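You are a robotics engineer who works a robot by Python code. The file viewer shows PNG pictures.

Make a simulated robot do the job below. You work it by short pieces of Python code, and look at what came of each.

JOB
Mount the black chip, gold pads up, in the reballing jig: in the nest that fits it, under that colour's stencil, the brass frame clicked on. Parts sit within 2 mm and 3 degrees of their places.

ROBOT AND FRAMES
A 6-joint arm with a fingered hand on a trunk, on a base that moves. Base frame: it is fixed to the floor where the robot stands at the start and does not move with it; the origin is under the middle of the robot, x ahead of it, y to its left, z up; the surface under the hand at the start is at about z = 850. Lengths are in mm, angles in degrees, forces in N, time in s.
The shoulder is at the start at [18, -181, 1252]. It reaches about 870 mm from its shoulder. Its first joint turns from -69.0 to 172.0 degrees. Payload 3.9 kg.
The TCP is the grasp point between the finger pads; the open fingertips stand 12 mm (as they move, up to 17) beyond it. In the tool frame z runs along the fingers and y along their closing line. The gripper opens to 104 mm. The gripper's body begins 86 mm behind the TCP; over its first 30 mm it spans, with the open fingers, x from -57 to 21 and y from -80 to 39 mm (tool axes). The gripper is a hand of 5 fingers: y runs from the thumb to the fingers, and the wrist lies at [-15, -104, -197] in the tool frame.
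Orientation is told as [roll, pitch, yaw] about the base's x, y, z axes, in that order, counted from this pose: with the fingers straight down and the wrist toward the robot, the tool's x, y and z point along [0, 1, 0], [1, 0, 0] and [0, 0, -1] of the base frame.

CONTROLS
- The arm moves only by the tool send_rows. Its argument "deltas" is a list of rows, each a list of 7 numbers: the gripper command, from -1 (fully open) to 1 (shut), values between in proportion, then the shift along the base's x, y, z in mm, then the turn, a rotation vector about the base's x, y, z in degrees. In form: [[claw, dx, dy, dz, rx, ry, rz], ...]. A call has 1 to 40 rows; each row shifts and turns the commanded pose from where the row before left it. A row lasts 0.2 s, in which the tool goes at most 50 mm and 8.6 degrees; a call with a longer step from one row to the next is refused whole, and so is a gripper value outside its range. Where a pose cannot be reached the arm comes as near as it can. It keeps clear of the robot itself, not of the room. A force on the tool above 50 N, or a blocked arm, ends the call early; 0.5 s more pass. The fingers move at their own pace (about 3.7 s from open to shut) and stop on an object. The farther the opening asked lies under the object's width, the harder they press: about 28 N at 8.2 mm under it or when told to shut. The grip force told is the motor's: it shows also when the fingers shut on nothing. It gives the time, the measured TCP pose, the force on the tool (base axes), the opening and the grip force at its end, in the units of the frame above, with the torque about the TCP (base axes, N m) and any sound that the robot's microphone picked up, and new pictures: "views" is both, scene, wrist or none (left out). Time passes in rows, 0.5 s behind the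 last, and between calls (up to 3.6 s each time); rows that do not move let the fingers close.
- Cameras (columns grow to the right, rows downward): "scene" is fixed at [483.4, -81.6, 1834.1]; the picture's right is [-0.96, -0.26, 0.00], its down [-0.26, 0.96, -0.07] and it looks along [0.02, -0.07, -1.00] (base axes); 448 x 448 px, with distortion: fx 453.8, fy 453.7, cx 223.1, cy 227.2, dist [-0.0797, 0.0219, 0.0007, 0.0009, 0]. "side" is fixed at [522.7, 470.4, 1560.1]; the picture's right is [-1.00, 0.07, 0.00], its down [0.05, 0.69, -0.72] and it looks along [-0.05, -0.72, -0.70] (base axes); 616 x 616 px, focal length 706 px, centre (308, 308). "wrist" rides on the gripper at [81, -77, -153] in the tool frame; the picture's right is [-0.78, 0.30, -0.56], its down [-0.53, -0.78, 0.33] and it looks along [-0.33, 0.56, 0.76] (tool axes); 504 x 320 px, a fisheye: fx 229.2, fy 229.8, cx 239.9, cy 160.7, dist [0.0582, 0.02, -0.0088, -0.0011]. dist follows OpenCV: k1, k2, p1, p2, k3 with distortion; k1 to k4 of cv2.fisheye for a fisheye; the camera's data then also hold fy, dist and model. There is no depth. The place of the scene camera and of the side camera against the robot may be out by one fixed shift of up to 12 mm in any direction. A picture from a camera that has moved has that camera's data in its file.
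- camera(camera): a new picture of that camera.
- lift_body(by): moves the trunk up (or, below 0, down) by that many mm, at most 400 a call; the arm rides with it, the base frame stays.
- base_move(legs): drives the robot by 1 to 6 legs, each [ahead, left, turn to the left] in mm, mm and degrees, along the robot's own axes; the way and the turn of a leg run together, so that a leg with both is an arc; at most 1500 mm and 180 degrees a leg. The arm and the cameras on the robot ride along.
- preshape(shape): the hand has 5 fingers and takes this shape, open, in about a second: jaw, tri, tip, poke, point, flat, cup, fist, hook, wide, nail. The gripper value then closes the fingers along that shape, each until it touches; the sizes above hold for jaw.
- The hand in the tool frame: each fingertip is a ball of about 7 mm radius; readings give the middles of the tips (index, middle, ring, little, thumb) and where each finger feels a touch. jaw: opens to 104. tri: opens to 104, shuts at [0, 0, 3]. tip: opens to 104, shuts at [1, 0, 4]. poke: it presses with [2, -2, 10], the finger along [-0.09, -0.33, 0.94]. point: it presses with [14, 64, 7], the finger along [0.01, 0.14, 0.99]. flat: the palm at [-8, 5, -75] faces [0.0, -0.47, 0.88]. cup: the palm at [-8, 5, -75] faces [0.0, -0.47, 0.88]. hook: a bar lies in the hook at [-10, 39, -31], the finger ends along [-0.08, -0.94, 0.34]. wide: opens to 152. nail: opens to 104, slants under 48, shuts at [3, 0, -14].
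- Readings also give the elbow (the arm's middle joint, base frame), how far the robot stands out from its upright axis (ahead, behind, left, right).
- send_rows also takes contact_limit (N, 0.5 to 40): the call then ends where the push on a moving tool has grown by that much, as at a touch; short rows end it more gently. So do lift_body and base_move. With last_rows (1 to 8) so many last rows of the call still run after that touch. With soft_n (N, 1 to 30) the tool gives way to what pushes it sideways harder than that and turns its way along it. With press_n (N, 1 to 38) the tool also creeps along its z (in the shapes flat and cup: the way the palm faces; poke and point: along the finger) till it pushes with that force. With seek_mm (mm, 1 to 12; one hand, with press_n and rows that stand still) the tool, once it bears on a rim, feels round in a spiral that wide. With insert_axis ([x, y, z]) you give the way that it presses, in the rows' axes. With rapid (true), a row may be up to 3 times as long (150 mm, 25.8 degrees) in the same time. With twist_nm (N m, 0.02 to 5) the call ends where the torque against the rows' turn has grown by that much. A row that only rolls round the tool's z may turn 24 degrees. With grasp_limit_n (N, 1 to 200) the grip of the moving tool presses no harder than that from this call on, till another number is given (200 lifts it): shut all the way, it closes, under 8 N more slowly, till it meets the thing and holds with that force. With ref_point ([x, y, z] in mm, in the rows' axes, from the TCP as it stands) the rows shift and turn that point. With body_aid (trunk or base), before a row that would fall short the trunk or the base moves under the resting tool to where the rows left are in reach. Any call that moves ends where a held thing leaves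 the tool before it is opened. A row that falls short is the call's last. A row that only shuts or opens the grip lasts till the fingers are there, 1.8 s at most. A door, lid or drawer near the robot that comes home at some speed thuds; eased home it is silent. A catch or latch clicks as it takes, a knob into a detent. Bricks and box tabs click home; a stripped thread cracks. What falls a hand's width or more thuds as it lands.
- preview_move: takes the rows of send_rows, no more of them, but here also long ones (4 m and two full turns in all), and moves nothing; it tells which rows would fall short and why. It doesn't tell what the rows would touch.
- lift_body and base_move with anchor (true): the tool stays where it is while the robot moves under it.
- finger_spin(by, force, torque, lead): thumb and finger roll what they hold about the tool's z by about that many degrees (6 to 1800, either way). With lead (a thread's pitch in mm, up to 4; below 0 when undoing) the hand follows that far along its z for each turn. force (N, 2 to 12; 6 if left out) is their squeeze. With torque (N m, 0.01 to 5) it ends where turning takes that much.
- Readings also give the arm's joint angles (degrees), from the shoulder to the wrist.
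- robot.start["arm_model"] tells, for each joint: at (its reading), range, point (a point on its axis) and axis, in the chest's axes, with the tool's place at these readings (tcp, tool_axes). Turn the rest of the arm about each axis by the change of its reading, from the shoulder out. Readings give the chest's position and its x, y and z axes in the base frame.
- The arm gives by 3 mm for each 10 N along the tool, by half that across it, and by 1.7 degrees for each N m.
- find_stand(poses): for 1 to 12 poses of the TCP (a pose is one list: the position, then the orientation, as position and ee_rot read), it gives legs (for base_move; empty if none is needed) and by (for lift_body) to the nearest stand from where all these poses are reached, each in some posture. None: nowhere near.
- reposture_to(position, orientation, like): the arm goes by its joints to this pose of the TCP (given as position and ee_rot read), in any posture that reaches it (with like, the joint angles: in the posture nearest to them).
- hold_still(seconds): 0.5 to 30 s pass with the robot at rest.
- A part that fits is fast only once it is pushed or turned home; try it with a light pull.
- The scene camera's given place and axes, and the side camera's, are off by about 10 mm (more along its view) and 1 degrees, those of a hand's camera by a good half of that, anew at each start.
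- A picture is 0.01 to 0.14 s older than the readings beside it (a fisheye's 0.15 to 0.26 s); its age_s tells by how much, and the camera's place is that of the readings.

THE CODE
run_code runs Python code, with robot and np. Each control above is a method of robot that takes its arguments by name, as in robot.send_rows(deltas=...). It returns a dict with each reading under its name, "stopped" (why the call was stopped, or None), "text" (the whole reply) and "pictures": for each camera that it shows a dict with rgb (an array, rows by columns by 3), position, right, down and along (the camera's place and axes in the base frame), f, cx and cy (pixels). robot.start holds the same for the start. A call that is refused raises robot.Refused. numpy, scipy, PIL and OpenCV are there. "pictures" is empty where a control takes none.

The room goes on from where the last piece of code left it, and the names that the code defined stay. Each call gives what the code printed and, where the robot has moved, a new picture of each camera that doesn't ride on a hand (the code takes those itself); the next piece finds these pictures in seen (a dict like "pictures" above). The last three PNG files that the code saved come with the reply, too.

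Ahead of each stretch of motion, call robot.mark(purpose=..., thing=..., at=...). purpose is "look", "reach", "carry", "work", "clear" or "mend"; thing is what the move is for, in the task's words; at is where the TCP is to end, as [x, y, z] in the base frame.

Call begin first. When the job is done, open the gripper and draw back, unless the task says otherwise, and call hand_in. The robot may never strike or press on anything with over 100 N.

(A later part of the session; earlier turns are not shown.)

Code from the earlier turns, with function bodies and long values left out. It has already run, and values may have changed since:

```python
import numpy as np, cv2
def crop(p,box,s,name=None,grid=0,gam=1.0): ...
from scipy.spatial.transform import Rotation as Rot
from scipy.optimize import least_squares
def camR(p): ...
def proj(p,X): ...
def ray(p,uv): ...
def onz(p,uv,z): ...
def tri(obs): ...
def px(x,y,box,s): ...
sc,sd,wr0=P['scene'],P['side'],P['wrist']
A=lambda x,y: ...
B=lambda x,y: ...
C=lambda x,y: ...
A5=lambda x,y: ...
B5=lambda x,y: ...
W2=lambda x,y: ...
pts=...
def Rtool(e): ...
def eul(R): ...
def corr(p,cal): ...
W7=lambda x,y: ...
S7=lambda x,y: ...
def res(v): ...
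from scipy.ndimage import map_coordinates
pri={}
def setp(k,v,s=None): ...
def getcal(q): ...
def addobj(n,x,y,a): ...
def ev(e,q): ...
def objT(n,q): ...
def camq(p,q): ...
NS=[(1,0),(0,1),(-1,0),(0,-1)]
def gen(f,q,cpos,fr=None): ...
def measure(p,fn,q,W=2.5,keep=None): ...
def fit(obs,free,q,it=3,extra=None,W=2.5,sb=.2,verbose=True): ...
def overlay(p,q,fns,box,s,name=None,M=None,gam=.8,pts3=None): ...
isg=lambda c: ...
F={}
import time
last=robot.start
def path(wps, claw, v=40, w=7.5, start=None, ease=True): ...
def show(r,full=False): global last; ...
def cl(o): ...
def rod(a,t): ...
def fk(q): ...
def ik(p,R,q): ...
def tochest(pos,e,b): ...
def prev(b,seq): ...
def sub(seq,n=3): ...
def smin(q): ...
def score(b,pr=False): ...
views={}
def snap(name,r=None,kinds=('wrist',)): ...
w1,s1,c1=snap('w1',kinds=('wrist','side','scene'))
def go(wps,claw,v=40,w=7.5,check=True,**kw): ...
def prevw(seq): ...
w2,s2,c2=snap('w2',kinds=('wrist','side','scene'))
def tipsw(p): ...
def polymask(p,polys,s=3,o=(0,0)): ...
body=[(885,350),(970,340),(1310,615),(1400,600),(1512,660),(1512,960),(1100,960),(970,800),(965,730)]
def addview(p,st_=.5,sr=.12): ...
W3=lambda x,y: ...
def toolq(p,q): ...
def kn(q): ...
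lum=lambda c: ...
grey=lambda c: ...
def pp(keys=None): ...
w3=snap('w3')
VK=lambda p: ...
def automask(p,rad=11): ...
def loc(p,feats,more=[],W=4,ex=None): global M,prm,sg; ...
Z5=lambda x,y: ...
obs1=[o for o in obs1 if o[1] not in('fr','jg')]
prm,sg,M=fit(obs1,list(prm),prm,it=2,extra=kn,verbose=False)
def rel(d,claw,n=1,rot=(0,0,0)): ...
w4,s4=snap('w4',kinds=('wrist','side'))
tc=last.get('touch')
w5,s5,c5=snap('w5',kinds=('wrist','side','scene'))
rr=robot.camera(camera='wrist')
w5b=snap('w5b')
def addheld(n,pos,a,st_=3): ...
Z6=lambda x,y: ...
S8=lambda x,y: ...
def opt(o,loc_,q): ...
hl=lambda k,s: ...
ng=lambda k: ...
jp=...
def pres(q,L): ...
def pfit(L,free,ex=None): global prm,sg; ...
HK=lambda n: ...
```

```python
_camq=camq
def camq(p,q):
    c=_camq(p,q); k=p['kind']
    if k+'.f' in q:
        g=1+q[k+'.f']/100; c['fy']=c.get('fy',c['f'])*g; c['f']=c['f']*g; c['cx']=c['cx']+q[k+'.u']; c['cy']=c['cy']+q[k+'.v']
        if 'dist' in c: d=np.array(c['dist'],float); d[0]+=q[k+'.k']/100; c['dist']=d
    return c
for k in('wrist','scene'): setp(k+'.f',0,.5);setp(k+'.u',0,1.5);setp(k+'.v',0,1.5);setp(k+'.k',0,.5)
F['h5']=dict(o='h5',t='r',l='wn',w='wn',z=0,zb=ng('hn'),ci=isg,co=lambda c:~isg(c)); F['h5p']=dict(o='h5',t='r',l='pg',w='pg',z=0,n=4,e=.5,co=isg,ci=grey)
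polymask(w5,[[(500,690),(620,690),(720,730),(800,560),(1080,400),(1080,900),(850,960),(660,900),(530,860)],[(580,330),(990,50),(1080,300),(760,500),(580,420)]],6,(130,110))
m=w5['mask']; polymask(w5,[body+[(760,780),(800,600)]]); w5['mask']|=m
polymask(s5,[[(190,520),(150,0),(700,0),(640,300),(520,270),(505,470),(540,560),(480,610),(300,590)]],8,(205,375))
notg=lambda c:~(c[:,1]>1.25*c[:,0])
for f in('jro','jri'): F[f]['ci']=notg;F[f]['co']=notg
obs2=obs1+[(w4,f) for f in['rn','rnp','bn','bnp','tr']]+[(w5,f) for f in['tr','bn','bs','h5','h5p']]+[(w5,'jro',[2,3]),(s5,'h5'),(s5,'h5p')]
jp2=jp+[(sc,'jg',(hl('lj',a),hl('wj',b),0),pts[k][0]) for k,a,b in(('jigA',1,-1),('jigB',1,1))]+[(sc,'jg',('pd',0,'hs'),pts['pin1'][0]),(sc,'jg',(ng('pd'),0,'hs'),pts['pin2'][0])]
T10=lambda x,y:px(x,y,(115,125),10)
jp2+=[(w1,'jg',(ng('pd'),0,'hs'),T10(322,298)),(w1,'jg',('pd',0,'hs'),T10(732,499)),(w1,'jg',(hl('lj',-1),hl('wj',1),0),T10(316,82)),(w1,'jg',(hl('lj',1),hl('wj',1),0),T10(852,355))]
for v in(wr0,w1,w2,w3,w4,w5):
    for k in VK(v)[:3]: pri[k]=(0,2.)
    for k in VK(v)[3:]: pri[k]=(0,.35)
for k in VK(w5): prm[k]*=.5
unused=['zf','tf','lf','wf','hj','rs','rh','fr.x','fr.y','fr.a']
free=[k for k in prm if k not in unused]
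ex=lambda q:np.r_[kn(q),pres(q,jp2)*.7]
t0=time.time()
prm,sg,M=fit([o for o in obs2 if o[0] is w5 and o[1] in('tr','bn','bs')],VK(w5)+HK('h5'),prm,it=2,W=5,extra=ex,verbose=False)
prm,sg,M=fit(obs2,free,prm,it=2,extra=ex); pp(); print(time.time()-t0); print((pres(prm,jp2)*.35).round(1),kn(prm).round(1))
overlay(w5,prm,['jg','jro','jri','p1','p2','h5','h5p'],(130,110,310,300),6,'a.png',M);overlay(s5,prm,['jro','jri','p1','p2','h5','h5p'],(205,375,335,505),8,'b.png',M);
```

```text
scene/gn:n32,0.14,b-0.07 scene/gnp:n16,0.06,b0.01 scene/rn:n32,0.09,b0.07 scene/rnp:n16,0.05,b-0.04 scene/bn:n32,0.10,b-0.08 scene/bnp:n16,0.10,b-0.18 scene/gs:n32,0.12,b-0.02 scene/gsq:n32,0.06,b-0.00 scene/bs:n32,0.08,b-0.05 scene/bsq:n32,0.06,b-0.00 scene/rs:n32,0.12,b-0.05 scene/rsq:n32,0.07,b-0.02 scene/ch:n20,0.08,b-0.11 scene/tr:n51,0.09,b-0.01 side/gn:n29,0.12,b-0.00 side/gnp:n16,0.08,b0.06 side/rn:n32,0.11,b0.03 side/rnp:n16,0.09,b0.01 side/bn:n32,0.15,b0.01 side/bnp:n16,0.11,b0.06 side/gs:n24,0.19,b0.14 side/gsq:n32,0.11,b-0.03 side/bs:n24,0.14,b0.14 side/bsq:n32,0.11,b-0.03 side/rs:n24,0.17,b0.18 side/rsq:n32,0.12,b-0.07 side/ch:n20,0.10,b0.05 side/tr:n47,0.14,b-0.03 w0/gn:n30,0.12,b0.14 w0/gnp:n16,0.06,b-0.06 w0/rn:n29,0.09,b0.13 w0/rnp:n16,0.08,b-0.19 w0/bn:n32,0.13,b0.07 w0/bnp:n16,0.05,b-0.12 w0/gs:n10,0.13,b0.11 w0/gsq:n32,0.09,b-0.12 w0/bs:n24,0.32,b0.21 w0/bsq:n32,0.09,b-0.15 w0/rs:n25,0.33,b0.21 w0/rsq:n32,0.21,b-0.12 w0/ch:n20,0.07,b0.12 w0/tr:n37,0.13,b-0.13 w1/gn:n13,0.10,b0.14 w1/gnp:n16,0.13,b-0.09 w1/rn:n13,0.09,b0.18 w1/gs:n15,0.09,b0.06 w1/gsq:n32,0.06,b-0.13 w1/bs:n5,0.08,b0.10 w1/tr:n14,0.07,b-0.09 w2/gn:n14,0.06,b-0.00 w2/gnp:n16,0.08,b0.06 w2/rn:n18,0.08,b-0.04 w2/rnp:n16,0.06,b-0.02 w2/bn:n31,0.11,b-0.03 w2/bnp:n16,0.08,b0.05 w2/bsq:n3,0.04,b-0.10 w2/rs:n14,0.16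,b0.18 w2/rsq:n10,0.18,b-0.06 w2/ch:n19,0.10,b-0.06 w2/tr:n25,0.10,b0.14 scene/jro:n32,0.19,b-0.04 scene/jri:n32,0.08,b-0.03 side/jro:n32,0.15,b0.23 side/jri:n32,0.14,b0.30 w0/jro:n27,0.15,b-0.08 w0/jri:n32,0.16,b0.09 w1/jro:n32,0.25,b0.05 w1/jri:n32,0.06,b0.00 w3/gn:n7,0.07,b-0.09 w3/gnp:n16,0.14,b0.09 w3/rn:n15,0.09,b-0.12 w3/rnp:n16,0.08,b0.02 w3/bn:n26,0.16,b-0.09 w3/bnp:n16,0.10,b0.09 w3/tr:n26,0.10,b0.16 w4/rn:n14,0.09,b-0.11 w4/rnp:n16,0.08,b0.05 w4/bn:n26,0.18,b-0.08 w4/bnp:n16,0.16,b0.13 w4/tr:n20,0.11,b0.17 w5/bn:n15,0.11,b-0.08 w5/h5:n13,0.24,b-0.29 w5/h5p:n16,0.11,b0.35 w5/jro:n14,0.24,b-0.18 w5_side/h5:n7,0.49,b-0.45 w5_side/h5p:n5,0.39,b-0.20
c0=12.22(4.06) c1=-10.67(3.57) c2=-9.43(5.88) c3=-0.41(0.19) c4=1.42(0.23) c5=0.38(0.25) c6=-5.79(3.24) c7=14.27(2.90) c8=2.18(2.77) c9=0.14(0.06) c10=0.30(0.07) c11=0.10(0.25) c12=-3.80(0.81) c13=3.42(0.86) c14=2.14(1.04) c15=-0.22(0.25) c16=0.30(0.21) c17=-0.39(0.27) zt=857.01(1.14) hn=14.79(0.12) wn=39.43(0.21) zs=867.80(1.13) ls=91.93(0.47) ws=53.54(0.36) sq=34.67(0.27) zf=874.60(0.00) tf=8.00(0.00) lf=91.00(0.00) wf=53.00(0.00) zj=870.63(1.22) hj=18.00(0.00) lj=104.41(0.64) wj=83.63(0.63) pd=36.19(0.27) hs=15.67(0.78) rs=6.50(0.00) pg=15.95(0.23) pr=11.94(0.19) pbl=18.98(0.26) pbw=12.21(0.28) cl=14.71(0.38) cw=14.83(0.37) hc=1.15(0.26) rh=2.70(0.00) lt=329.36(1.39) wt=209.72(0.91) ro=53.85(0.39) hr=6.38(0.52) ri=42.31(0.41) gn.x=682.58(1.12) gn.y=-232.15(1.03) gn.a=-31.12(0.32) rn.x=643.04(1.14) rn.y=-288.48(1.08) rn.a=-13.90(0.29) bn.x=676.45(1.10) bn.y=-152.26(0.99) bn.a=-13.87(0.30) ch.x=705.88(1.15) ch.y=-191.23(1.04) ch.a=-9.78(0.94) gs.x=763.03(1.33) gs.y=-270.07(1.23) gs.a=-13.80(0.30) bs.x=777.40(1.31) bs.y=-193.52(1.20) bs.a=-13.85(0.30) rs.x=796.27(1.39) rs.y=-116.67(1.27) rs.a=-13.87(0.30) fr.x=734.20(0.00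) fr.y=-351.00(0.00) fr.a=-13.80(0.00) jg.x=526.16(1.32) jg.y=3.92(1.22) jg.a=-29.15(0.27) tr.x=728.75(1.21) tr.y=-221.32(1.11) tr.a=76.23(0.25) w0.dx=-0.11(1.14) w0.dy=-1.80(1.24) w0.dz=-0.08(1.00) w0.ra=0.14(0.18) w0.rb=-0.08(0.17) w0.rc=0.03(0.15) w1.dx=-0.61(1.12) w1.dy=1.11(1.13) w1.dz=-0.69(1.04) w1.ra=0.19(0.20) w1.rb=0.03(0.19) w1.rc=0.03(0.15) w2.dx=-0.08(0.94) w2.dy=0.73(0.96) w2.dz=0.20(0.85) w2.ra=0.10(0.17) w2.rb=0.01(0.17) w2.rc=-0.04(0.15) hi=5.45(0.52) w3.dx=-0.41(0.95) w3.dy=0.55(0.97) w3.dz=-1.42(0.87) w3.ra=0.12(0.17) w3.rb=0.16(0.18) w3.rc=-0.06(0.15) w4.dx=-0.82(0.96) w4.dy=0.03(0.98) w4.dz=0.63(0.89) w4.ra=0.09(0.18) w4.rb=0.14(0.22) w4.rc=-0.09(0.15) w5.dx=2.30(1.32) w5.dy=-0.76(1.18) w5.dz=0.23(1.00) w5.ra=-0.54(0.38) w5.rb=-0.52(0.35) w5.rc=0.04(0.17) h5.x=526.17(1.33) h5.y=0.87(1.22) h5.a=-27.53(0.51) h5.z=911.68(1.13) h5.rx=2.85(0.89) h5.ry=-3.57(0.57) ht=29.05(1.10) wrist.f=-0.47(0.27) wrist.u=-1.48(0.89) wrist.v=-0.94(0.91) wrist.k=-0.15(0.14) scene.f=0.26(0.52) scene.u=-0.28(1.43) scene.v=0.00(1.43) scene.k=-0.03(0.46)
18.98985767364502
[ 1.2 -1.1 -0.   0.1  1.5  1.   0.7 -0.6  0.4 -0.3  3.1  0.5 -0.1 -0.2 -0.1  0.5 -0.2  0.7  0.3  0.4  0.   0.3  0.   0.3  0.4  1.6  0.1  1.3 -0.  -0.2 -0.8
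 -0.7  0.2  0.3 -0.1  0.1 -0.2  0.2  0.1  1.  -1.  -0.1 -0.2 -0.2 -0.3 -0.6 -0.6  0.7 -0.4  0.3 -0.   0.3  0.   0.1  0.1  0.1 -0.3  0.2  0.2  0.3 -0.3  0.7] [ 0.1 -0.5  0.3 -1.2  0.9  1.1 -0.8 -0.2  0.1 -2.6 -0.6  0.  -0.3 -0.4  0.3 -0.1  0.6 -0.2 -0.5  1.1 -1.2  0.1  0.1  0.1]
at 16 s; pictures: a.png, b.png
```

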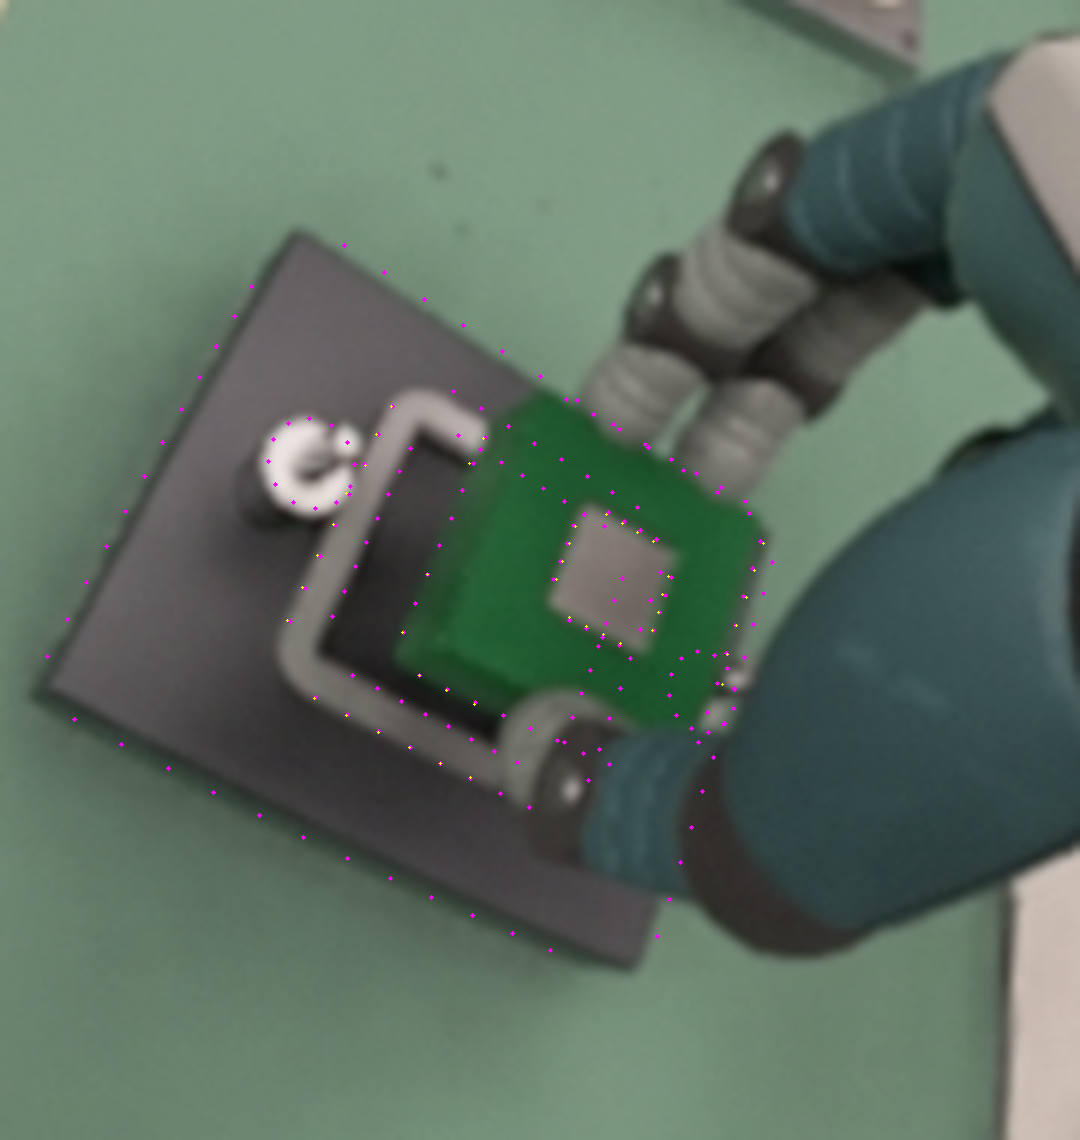

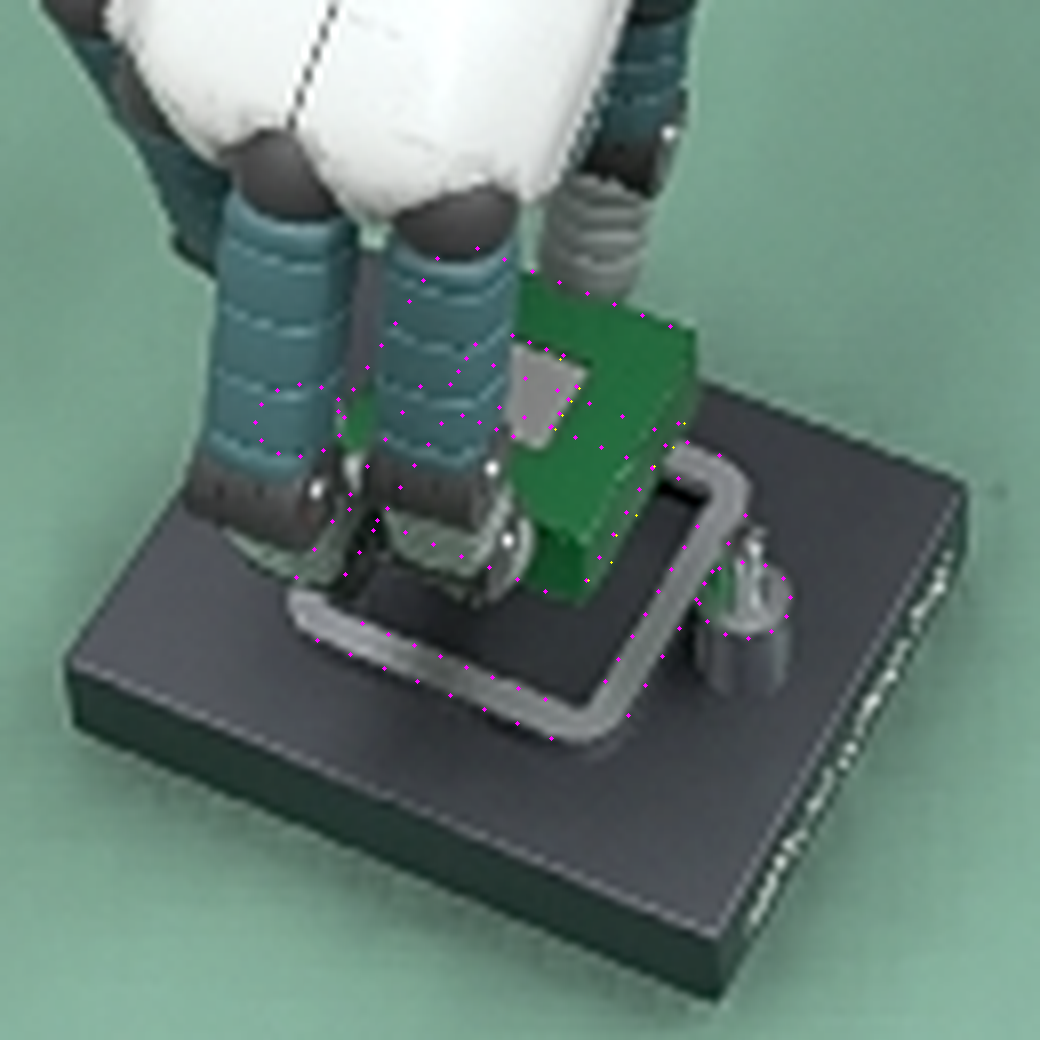

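```python
GAM={'wrist':2.2,'side':1.0,'scene':1.0}
def measure(p,fn,q,W=2.5,keep=None):
    f=F[fn]; c=camq(p,q); X,T,N,fr=gen(f,q,c['position']); uv=proj(c,X); t=proj(c,X+T*.5)-uv; t/=np.linalg.norm(t,axis=1)[:,None]
    n=np.c_[t[:,1],-t[:,0]]; n*=np.sign(((proj(c,X+N*.5)-uv)*n).sum(1))[:,None]
    if p['kind']!='wrist' or np.linalg.norm(X[0]-c['position'])>300: W=min(W,f.get('W',9))
    s=np.linspace(-W,W,21); gm=GAM[p['kind']]; im=(p['rgb']/255.)**gm; pr=0
    for dt in([-.7,0,.7] if f['t']!='circ' else [0,0,0]):
        g=uv[:,None]+n[:,None]*s[None,:,None]+t[:,None]*dt
        pr=pr+np.stack([map_coordinates(im[...,k],[g[...,1],g[...,0]],order=1,mode='nearest') for k in range(3)],-1)/3
    a=pr[:,:2].mean(1); b=pr[:,-2:].mean(1); d=a-b
    w=np.clip(((pr-b[:,None])*d[:,None]).sum(-1)/np.maximum((d*d).sum(1),1e-9)[:,None],-.05,1.05)
    off=-W+((w[:,1:]+w[:,:-1])/2).sum(1)*(s[1]-s[0])
    a=255*a**(1/gm); b=255*b**(1/gm); H,Wd=im.shape[:2]
    ok=(np.linalg.norm(a-b,axis=1)>22)&(uv[:,0]>3)&(uv[:,1]>3)&(uv[:,0]<Wd-4)&(uv[:,1]<H-4)
    if 'ci' in f: ok&=f['ci'](a)
    if 'co' in f: ok&=f['co'](b)
    if 'mask' in p: ok&=~p['mask'][np.clip(uv[:,1].round().astype(int),0,H-1),np.clip(uv[:,0].round().astype(int),0,Wd-1)]
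    if keep is not None: ok&=np.isin(np.arange(len(uv))//(len(uv)//4),keep)
    return dict(p=p,fn=fn,fr=fr,ok=ok,tg=(uv+n*off[:,None])[ok],n=n[ok])
addheld('h4',(681.5,-233.5,872),-30,1.)
F['h4']=dict(F['h5'],o='h4');F['h4p']=dict(F['h5p'],o='h4')
polymask(w4,[[(310,750),(430,750),(530,790),(610,620),(890,460),(890,960),(660,1020),(470,960),(340,920)],[(390,390),(800,110),(890,360),(570,560),(390,480)],[(200,520),(290,510),(290,610),(200,600)]],6,(160,100))
polymask(s4,[[(100,450),(100,0),(380,0),(365,400),(430,490),(420,545),(200,540)],[(470,0),(590,0),(560,335),(470,310)],[(530,450),(590,445),(590,520),(530,520)]],8,(100,260))
def inhand(o,v,q):
    R,t=objT(o,q); Rt,tt=toolq(v,q); return Rt.T@R,Rt.T@(t-tt)
def tie(a,va,b,vb,q,s=.15,sr=.25):
    R1,t1=inhand(a,va,q); R2,t2=inhand(b,vb,q); return np.r_[(t1-t2)/s,np.degrees(Rot.from_matrix(R1.T@R2).as_rotvec())/sr]
jp3=[x for i,x in enumerate(jp2) if x[1]=='jg' and i not in(0,2,5)]
ex=lambda q:np.r_[kn(q),pres(q,jp3)*.7,tie('h4',w4,'h5',w5,q),(q['h4.z']-q['zt']-q['hn'])/.3]
F['tr']['co']=lambda c:(c[:,1]>1.08*c[:,0])
F['jt']=dict(o='jg',t='r',l='lj',w='wj',z=0,n=12,e=.85,ci=notg)
obs3=obs2+[(w4,'h4'),(w4,'h4p'),(s4,'h4'),(s4,'h4p'),(w5,'jri',[2,3]),(w5,'jt',[0,1]),(w1,'jt',[0,1]),(sd,'jt',[0,3])]
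free=[k for k in prm if k not in unused]
prm,sg,M=fit(obs3,free,prm,it=3,extra=ex); pp(); print((pres(prm,jp3)*.35).round(1),kn(prm).round(1))
def relp(h,t='jg'): print('held-target',[round(prm[h+'.'+k]-prm[t+'.'+k],2) for k in'xya'],'z',round(prm[h+'.z'],2),'tilt',round(prm[h+'.rx'],2),round(prm[h+'.ry'],2))
relp('h5')
overlay(w5,prm,['jt','jro','jri','p1','p2','h5','h5p','tr'],(130,110,340,320),5,'a.png',M);overlay(s5,prm,['jro','jri','p1','p2','h5','h5p'],(245,395,315,475),12,'b.png',M);
```

```text
scene/gn:n32,0.14,b0.05 scene/gnp:n16,0.07,b-0.12 scene/rn:n32,0.10,b0.18 scene/rnp:n16,0.07,b-0.16 scene/bn:n32,0.10,b0.04 scene/bnp:n16,0.10,b-0.29 scene/gs:n32,0.13,b0.12 scene/gsq:n32,0.06,b-0.07 scene/bs:n32,0.09,b0.09 scene/bsq:n32,0.06,b-0.08 scene/rs:n32,0.13,b0.09 scene/rsq:n32,0.07,b-0.09 scene/ch:n20,0.10,b-0.03 scene/tr:n51,0.11,b-0.07 side/gn:n29,0.12,b0.17 side/gnp:n16,0.09,b-0.12 side/rn:n32,0.13,b0.21 side/rnp:n16,0.10,b-0.14 side/bn:n32,0.20,b0.23 side/bnp:n16,0.13,b-0.14 side/gs:n24,0.21,b0.33 side/gsq:n32,0.12,b-0.14 side/bs:n24,0.16,b0.35 side/bsq:n32,0.12,b-0.15 side/rs:n24,0.20,b0.40 side/rsq:n32,0.12,b-0.19 side/ch:n20,0.12,b0.21 side/tr:n47,0.15,b-0.16 w0/gn:n30,0.12,b-0.04 w0/gnp:n16,0.09,b0.11 w0/rn:n29,0.11,b-0.07 w0/rnp:n16,0.09,b-0.01 w0/bn:n32,0.14,b-0.09 w0/bnp:n16,0.06,b0.01 w0/gs:n12,0.17,b-0.09 w0/gsq:n32,0.09,b0.09 w0/bs:n22,0.42,b0.04 w0/bsq:n32,0.12,b0.05 w0/rs:n26,0.48,b0.06 w0/rsq:n32,0.26,b0.07 w0/ch:n20,0.07,b-0.03 w0/tr:n36,0.14,b-0.04 w1/gn:n11,0.10,b-0.06 w1/gnp:n16,0.14,b0.06 w1/rn:n13,0.11,b-0.02 w1/gs:n15,0.10,b-0.08 w1/gsq:n32,0.06,b0.06 w1/bs:n5,0.09,b-0.00 w1/tr:n14,0.08,b-0.01 w2/gn:n12,0.10,b-0.05 w2/gnp:n16,0.10,b0.11 w2/rn:n18,0.09,b-0.03 w2/rnp:n16,0.07,b0.02 w2/bn:n32,0.13,b-0.10 w2/bnp:n16,0.10,b0.10 w2/bsq:n3,0.04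,b0.01 w2/rs:n14,0.24,b0.07 w2/rsq:n10,0.24,b0.09 w2/ch:n19,0.12,b-0.18 w2/tr:n25,0.11,b0.17 scene/jro:n32,0.20,b-0.13 scene/jri:n32,0.09,b0.16 side/jro:n32,0.17,b0.10 side/jri:n32,0.11,b0.56 w0/jro:n27,0.15,b0.00 w0/jri:n32,0.16,b0.11 w1/jro:n32,0.21,b0.13 w1/jri:n32,0.06,b0.05 w3/gn:n7,0.08,b-0.10 w3/gnp:n16,0.17,b0.13 w3/rn:n15,0.13,b-0.06 w3/rnp:n16,0.09,b0.05 w3/bn:n26,0.19,b-0.14 w3/bnp:n16,0.11,b0.13 w3/tr:n26,0.12,b0.20 w4/rn:n15,0.11,b0.01 w4/rnp:n16,0.10,b0.09 w4/bn:n26,0.22,b-0.11 w4/bnp:n16,0.18,b0.18 w4/tr:n20,0.13,b0.23 w5/bn:n15,0.11,b-0.22 w5/h5:n16,0.39,b-0.43 w5/h5p:n16,0.23,b0.25 w5/jro:n14,0.42,b-0.12 w5_side/h5:n7,0.80,b-0.40 w5_side/h5p:n4,0.41,b-0.54 w4/h4:n8,0.27,b0.20 w4/h4p:n16,0.11,b0.34 w4_side/h4:n3,0.13,b0.17 w4_side/h4p:n10,0.25,b0.00 w5/jri:n14,0.26,b-0.24 w5/jt:n7,0.15,b0.60 w1/jt:n18,0.68,b-0.49 side/jt:n24,0.61,b-0.10
c0=13.44(4.07) c1=-11.10(3.61) c2=-9.41(5.90) c3=-0.39(0.19) c4=1.49(0.23) c5=0.37(0.25) c6=-5.66(3.19) c7=14.42(2.93) c8=1.31(2.78) c9=0.11(0.06) c10=0.30(0.07) c11=0.08(0.25) c12=-4.02(0.81) c13=3.05(0.84) c14=1.84(1.03) c15=-0.21(0.24) c16=0.35(0.21) c17=-0.36(0.27) zt=857.01(1.12) hn=14.71(0.12) wn=40.06(0.21) zs=867.78(1.11) ls=92.60(0.49) ws=54.17(0.38) sq=34.33(0.28) zf=874.60(0.00) tf=8.00(0.00) lf=91.00(0.00) wf=53.00(0.00) zj=870.99(1.15) hj=18.00(0.00) lj=104.88(0.53) wj=84.10(0.50) pd=36.34(0.27) hs=15.30(0.65) rs=6.50(0.00) pg=15.38(0.22) pr=11.43(0.19) pbl=18.45(0.27) pbw=11.64(0.29) cl=15.07(0.41) cw=15.17(0.40) hc=1.18(0.26) rh=2.70(0.00) lt=328.86(1.39) wt=209.25(0.91) ro=53.52(0.36) hr=5.92(0.35) ri=43.03(0.39) gn.x=682.46(1.11) gn.y=-232.01(1.04) gn.a=-31.12(0.32) rn.x=642.98(1.13) rn.y=-288.36(1.09) rn.a=-13.85(0.29) bn.x=676.42(1.09) bn.y=-152.14(1.00) bn.a=-13.87(0.30) ch.x=705.76(1.14) ch.y=-191.09(1.05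) ch.a=-9.90(0.94) gs.x=762.86(1.33) gs.y=-269.93(1.23) gs.a=-13.79(0.30) bs.x=777.24(1.31) bs.y=-193.40(1.20) bs.a=-13.88(0.30) rs.x=796.08(1.39) rs.y=-116.59(1.28) rs.a=-13.94(0.30) fr.x=734.20(0.00) fr.y=-351.00(0.00) fr.a=-13.80(0.00) jg.x=526.22(1.30) jg.y=4.03(1.25) jg.a=-29.20(0.26) tr.x=728.61(1.20) tr.y=-221.17(1.11) tr.a=76.22(0.25) w0.dx=-0.21(1.14) w0.dy=-1.91(1.26) w0.dz=-0.26(1.01) w0.ra=0.09(0.18) w0.rb=-0.03(0.16) w0.rc=0.04(0.15) w1.dx=-0.47(1.10) w1.dy=1.25(1.15) w1.dz=-0.72(1.05) w1.ra=0.06(0.19) w1.rb=0.04(0.19) w1.rc=-0.01(0.15) w2.dx=-0.05(0.94) w2.dy=0.80(0.97) w2.dz=-0.05(0.85) w2.ra=0.10(0.17) w2.rb=0.02(0.17) w2.rc=-0.04(0.14) hi=5.14(0.35) w3.dx=-0.40(0.95) w3.dy=0.68(0.98) w3.dz=-1.66(0.87) w3.ra=0.08(0.17) w3.rb=0.18(0.18) w3.rc=-0.06(0.15) w4.dx=-0.77(0.95) w4.dy=0.17(0.99) w4.dz=0.29(0.89) w4.ra=0.09(0.17) w4.rb=0.23(0.23) w4.rc=-0.08(0.15) w5.dx=2.00(1.27) w5.dy=-1.19(1.21) w5.dz=1.45(0.94) w5.ra=-0.14(0.25) w5.rb=-0.61(0.33) w5.rc=0.03(0.17) h5.x=527.56(1.30) h5.y=0.81(1.24) h5.a=-27.81(0.56) h5.z=910.77(1.11) h5.rx=2.64(0.98) h5.ry=-4.04(0.57) ht=30.28(0.86) wrist.f=-0.37(0.26) wrist.u=-1.40(0.88) wrist.v=-0.49(0.88) wrist.k=-0.13(0.14) scene.f=0.26(0.52) scene.u=-0.26(1.42) scene.v=-0.03(1.43) scene.k=-0.02(0.46) h4.x=681.52(1.12) h4.y=-233.63(1.04) h4.a=-29.64(0.59) h4.z=871.72(1.11) h4.rx=2.26(0.92) h4.ry=-2.80(0.55)
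[-0.1 -0.1  0.4 -0.7  0.8 -1.1  0.  -0.1  0.2  0.3 -0.3  0.3 -0.1  0.2 -0.1  0.2  0.2  0.3  0.2  0.6  0.2  0.5 -0.6  0.5 -0.6  0.3 -0.1  0.2  0.   0.2  0.
  0.1 -0.2  0.2  0.2  0.  -0.   0.6] [ 0.1 -0.5  0.2 -1.2  0.9  1.  -0.8 -0.2  0.1 -2.7 -0.7  0.1 -0.4 -0.3  0.4 -0.2  0.6 -0.4 -0.5  1.2 -1.2  0.1  0.1  0. ]
held-target [np.float64(1.34), np.float64(-3.22), np.float64(1.39)] z 910.77 tilt 2.64 -4.04
at 16 s; pictures: a.png, b.png
```

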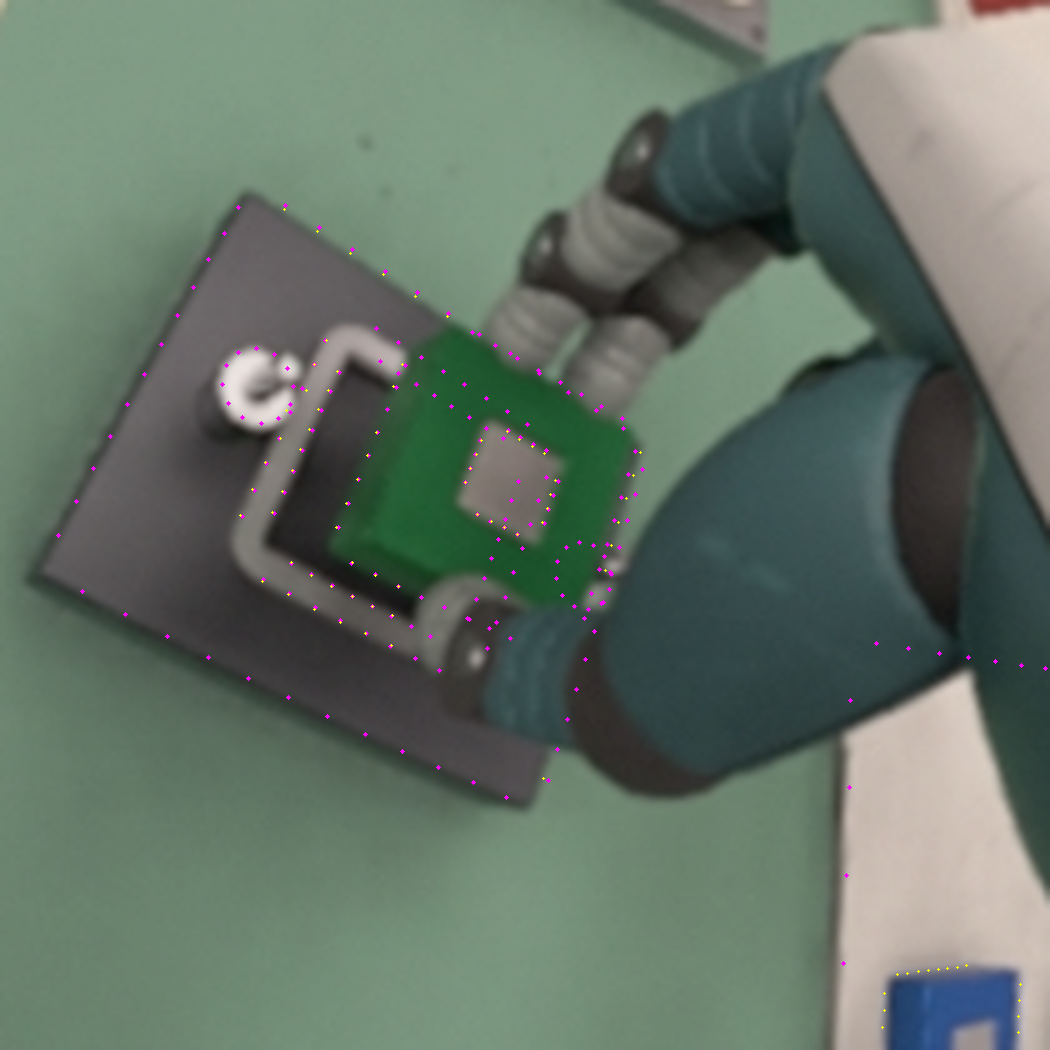

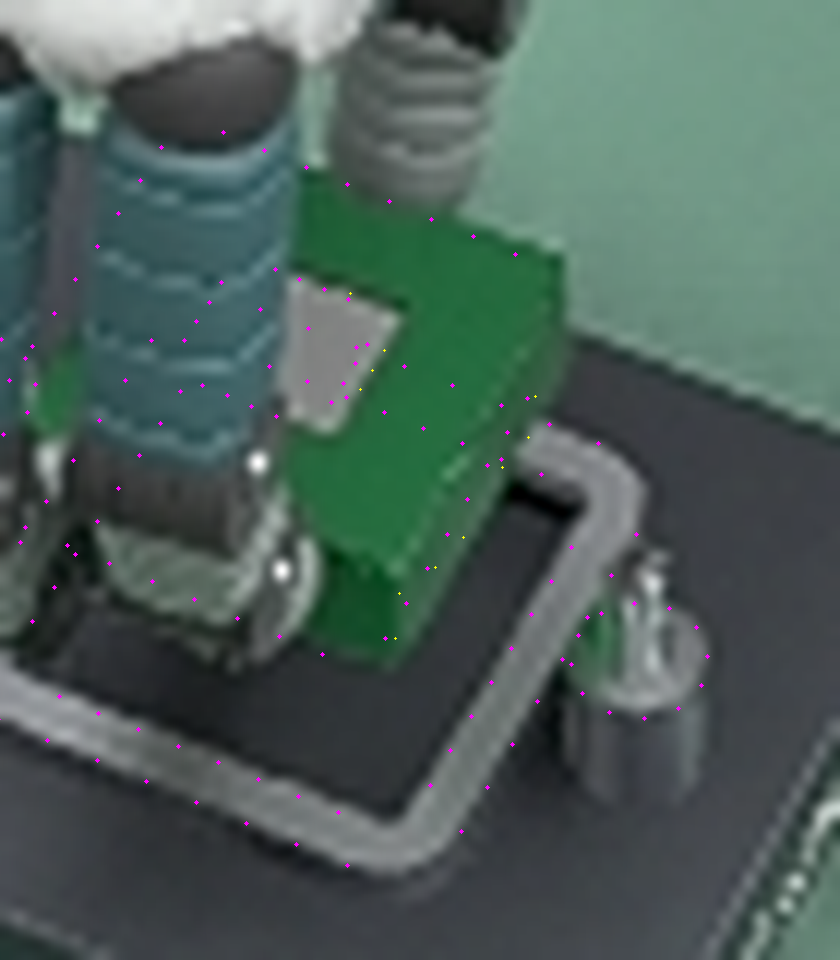

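```python
def gen(f,q,cpos,fr=None):
    R,t=objT(f['o'],q); z=ev(f['z'],q)
    if f['t']=='circ':
        a=np.arange(12)*np.pi/6; r=ev(f['r'],q); N=np.c_[np.cos(a),np.sin(a),0*a]
        X=N*r+[ev(f['cx'],q),0,z]; T=np.c_[-np.sin(a),np.cos(a),0*a]
    else:
        h=np.array([ev(f['l'],q),ev(f['w'],q)])/2
        if fr is None:
            c=(cpos-t)@R; fr=[(c[:2]@n>abs(h@n)) for n in NS]
        X=[];T=[];N=[]; m=f.get('n',8); u=np.linspace(-1,1,m)*f.get('e',.78)
        for n,b in zip(NS,fr):
            n=np.array(n); tt=np.array([-n[1],n[0]]); b=(b!=f.get('inner',False)) and 'zb' in f
            X.append(np.c_[n*(h-(ev(f.get('ib',0),q) if b else 0))+u[:,None]*tt*h,np.full(m,ev(f['zb'],q) if b else z)]); T+=[[*tt,0]]*m; N+=[[*n,0]]*m
        X=np.vstack(X)
    return X@R.T+t,np.array(T)@R.T,np.array(N)@R.T,fr
def far(p,fn):
    fr=gen(F[fn],prm,camq(p,prm)['position'])[3]; return (p,fn,[i for i in range(4) if not fr[i]])
GAM={'wrist':2.2,'side':1.6,'scene':1.6}
setp('dp',.6,.4); setp('rib',0,2)
for f in('gnp','rnp','bnp','h4p','h5p'): F[f].update(inner=True,zb=ng('dp'))
F['jri'].update(inner=True,z='hr',zb='hi',ib='rib')
F['tr']['co']=lambda c:(c[:,1]>1.05*c[:,0])
for k in('h4.rx','h4.ry'): setp(k,0,.7)
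for k in('h5.rx','h5.ry'): prm[k]=0
obs4=[far(o[0],o[1]) if o[1] in('gn','rn','bn','h4','h5') else o for o in obs3 if not(o[0] is wr0 and o[1] in('gs','bs','rs')) and o[1]!='jt']+[(w5,'p2'),(w5,'bnp'),(w1,'p1'),(w1,'p2')]
Q12=lambda x,y:px(x,y,(245,395),12)
hp=[(s5,'h5',(hl('wn',-1),hl('wn',1),0),Q12(388,568)),(s5,'h5',(hl('wn',-1),hl('wn',-1),0),Q12(567,257)),(s5,'h5',(hl('pg',-1),hl('pg',-1),0),Q12(403,315)),(s5,'h5',(hl('pg',-1),hl('pg',1),0),Q12(333,436))]
ex=lambda q:np.r_[kn(q),pres(q,jp3+hp),tie('h4',w4,'h5',w5,q),(q['h4.z']-q['zt']-q['hn'])/.3]
setp('hn',15,.6)
free=[k for k in prm if k not in unused or k=='rs']
prm,sg,M=fit(obs4,free,prm,it=3,W=3,extra=ex); pp(); print((pres(prm,jp3+hp)*.35).round(1),kn(prm).round(1)); relp('h5')
overlay(w5,prm,['jt','jro','jri','p1','p2','h5','h5p','tr'],(130,110,340,320),5,'a.png',M);overlay(s5,prm,['jro','jri','p1','p2','h5','h5p'],(245,395,315,475),12,'b.png',M);
```

```text
scene/gn:n16,0.13,b0.04 scene/gnp:n16,0.05,b0.02 scene/rn:n16,0.14,b-0.02 scene/rnp:n16,0.07,b-0.06 scene/bn:n24,0.09,b-0.05 scene/bnp:n16,0.09,b-0.21 scene/gs:n32,0.18,b-0.02 scene/gsq:n32,0.07,b-0.06 scene/bs:n32,0.11,b-0.05 scene/bsq:n32,0.07,b-0.09 scene/rs:n32,0.15,b-0.08 scene/rsq:n32,0.09,b-0.06 scene/ch:n20,0.09,b-0.10 scene/tr:n50,0.09,b-0.12 side/gn:n16,0.10,b0.29 side/gnp:n16,0.10,b-0.12 side/rn:n16,0.13,b0.26 side/rnp:n16,0.11,b-0.18 side/bn:n14,0.09,b0.18 side/bnp:n16,0.12,b-0.19 side/gs:n24,0.28,b0.30 side/gsq:n32,0.16,b-0.17 side/bs:n24,0.24,b0.28 side/bsq:n32,0.15,b-0.20 side/rs:n24,0.29,b0.31 side/rsq:n32,0.14,b-0.23 side/ch:n20,0.12,b0.29 side/tr:n47,0.15,b-0.15 w0/gn:n16,0.09,b0.21 w0/gnp:n16,0.13,b0.11 w0/rn:n22,0.20,b-0.02 w0/rnp:n16,0.12,b-0.01 w0/bn:n16,0.11,b0.05 w0/bnp:n16,0.08,b-0.03 w0/gsq:n32,0.12,b0.07 w0/bsq:n32,0.10,b0.03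 w0/rsq:n32,0.21,b0.10 w0/ch:n20,0.07,b0.01 w0/tr:n36,0.14,b-0.02 w1/gn:n5,0.04,b0.16 w1/gnp:n16,0.10,b0.08 w1/rn:n3,0.07,b-0.05 w1/gs:n17,0.16,b-0.18 w1/gsq:n32,0.11,b0.00 w1/bs:n5,0.09,b-0.03 w1/tr:n13,0.09,b-0.04 w2/gn:n9,0.10,b0.08 w2/gnp:n16,0.11,b0.18 w2/rn:n10,0.10,b0.06 w2/rnp:n16,0.06,b0.01 w2/bn:n16,0.08,b-0.05 w2/bnp:n16,0.07,b0.06 w2/bsq:n3,0.03,b0.05 w2/rs:n14,0.33,b0.10 w2/rsq:n10,0.24,b0.05 w2/ch:n19,0.10,b-0.11 w2/tr:n25,0.16,b-0.02 scene/jro:n32,0.20,b-0.10 scene/jri:n32,0.10,b0.18 side/jro:n32,0.16,b0.06 side/jri:n32,0.12,b0.29 w0/jro:n27,0.12,b0.03 w0/jri:n32,0.08,b0.00 w1/jro:n32,0.21,b0.14 w1/jri:n32,0.06,b-0.02 w3/gn:n4,0.08,b0.01 w3/gnp:n16,0.15,b0.18 w3/rn:n8,0.18,b0.02 w3/rnp:n16,0.11,b0.01 w3/bn:n16,0.12,b-0.07 w3/bnp:n16,0.06,b0.03 w3/tr:n19,0.10,b0.04 w4/rn:n7,0.16,b0.10 w4/rnp:n16,0.09,b0.05 w4/bn:n16,0.14,b-0.05 w4/bnp:n16,0.09,b0.08 w4/tr:n19,0.08,b0.06 w5/bn:n4,0.06,b0.02 w5/h5:n5,0.10,b-0.61 w5/h5p:n16,0.15,b0.30 w5/jro:n13,0.39,b-0.13 w5_side/h5p:n5,0.54,b-0.49 w4/h4:n3,0.13,b0.42 w4/h4p:n16,0.09,b0.38 w4_side/h4p:n10,0.18,b0.05 w5/jri:n14,0.31,b-0.32 w5/p2:n11,0.36,b0.07 w5/bnp:n5,0.17,b0.09 w1/p1:n12,0.36,b-0.13 w1/p2:n11,0.31,b-0.04
c0=7.35(4.11) c1=-10.68(3.71) c2=-11.75(5.97) c3=-0.40(0.20) c4=1.21(0.23) c5=0.34(0.25) c6=-3.94(3.18) c7=12.96(2.95) c8=3.61(2.80) c9=0.27(0.06) c10=0.45(0.08) c11=0.07(0.25) c12=-3.50(0.83) c13=3.56(0.86) c14=1.09(1.04) c15=-0.49(0.27) c16=0.15(0.21) c17=-0.38(0.27) zt=855.89(1.13) hn=15.61(0.18) wn=40.36(0.23) zs=866.80(1.12) ls=92.97(0.51) ws=54.09(0.41) sq=34.02(0.29) zf=874.60(0.00) tf=8.00(0.00) lf=91.00(0.00) wf=53.00(0.00) zj=871.10(1.16) hj=18.00(0.00) lj=104.75(0.55) wj=84.18(0.52) pd=36.15(0.18) hs=15.07(0.42) rs=6.68(0.16) pg=15.76(0.24) pr=11.55(0.19) pbl=18.56(0.26) pbw=11.80(0.29) cl=14.83(0.40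) cw=14.93(0.40) hc=2.01(0.28) rh=2.70(0.00) lt=328.53(1.39) wt=209.05(0.91) ro=53.44(0.36) hr=5.68(0.35) ri=43.16(0.40) gn.x=682.27(1.12) gn.y=-231.98(1.04) gn.a=-31.01(0.38) rn.x=642.72(1.14) rn.y=-288.22(1.08) rn.a=-13.82(0.32) bn.x=676.18(1.09) bn.y=-152.29(1.01) bn.a=-13.51(0.33) ch.x=705.65(1.15) ch.y=-191.17(1.05) ch.a=-9.89(0.94) gs.x=762.71(1.34) gs.y=-270.08(1.23) gs.a=-13.81(0.31) bs.x=777.20(1.32) bs.y=-193.66(1.21) bs.a=-13.86(0.31) rs.x=796.12(1.39) rs.y=-116.99(1.28) rs.a=-13.91(0.31) fr.x=734.20(0.00) fr.y=-351.00(0.00) fr.a=-13.80(0.00) jg.x=526.07(1.29) jg.y=3.68(1.26) jg.a=-29.11(0.26) tr.x=728.64(1.21) tr.y=-221.46(1.12) tr.a=76.16(0.25) w0.dx=0.41(1.15) w0.dy=-1.61(1.25) w0.dz=0.12(1.03) w0.ra=0.19(0.19) w0.rb=-0.02(0.17) w0.rc=0.06(0.15) w1.dx=-0.30(1.11) w1.dy=1.39(1.17) w1.dz=-0.19(1.09) w1.ra=0.09(0.20) w1.rb=0.17(0.20) w1.rc=0.09(0.15) w2.dx=-0.25(0.95) w2.dy=0.79(0.97) w2.dz=-0.34(0.86) w2.ra=0.17(0.18) w2.rb=0.05(0.18) w2.rc=-0.07(0.15) hi=4.20(0.41) w3.dx=-0.67(0.96) w3.dy=0.65(0.98) w3.dz=-2.01(0.89) w3.ra=0.12(0.18) w3.rb=-0.20(0.23) w3.rc=-0.06(0.15) w4.dx=-0.95(0.96) w4.dy=0.11(0.99) w4.dz=-0.08(0.90) w4.ra=0.14(0.18) w4.rb=0.01(0.22) w4.rc=-0.09(0.15) w5.dx=1.87(1.26) w5.dy=-1.43(1.22) w5.dz=1.91(0.94) w5.ra=-0.39(0.33) w5.rb=-0.22(0.29) w5.rc=-0.05(0.18) h5.x=527.08(1.28) h5.y=0.60(1.26) h5.a=-27.43(0.69) h5.z=911.79(1.11) h5.rx=0.90(0.85) h5.ry=-3.60(0.72) ht=30.44(0.68) wrist.f=-0.02(0.27) wrist.u=-0.01(0.87) wrist.v=-2.20(1.11) wrist.k=-0.26(0.15) scene.f=0.28(0.52) scene.u=0.34(1.45) scene.v=0.29(1.45) scene.k=0.14(0.47) h4.x=681.33(1.13) h4.y=-233.55(1.04) h4.a=-29.56(0.70) h4.z=871.77(1.12) h4.rx=1.18(0.79) h4.ry=-2.79(0.76) dp=0.59(0.17) rib=0.01(0.12)
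[-0.   0.3  0.4 -0.3  0.8 -0.5 -0.  -0.3 -0.   0.1 -0.4  0.1  0.   0.1  0.   0.2  0.   0.2  0.4  0.5  0.1  0.3 -0.6  0.5 -0.7  0.4 -0.1  0.3  0.   0.1  0.1
  0.1 -0.2  0.1  0.3 -0.2  0.1  0.4 -0.6  0.9 -0.3  0.2 -1.  -0.7 -1.2 -0.5] [ 0.1 -0.5  0.3 -1.1  0.8  1.3 -0.8 -0.2  0.1 -2.5 -0.6  0.1 -0.3 -0.3  0.1 -0.2  0.4 -0.3 -0.5  1.2 -1.2  0.2  0.1  0.2]
held-target [np.float64(1.01), np.float64(-3.08), np.float64(1.68)] z 911.79 tilt 0.9 -3.6
at 16 s; pictures: a.png, b.png
```

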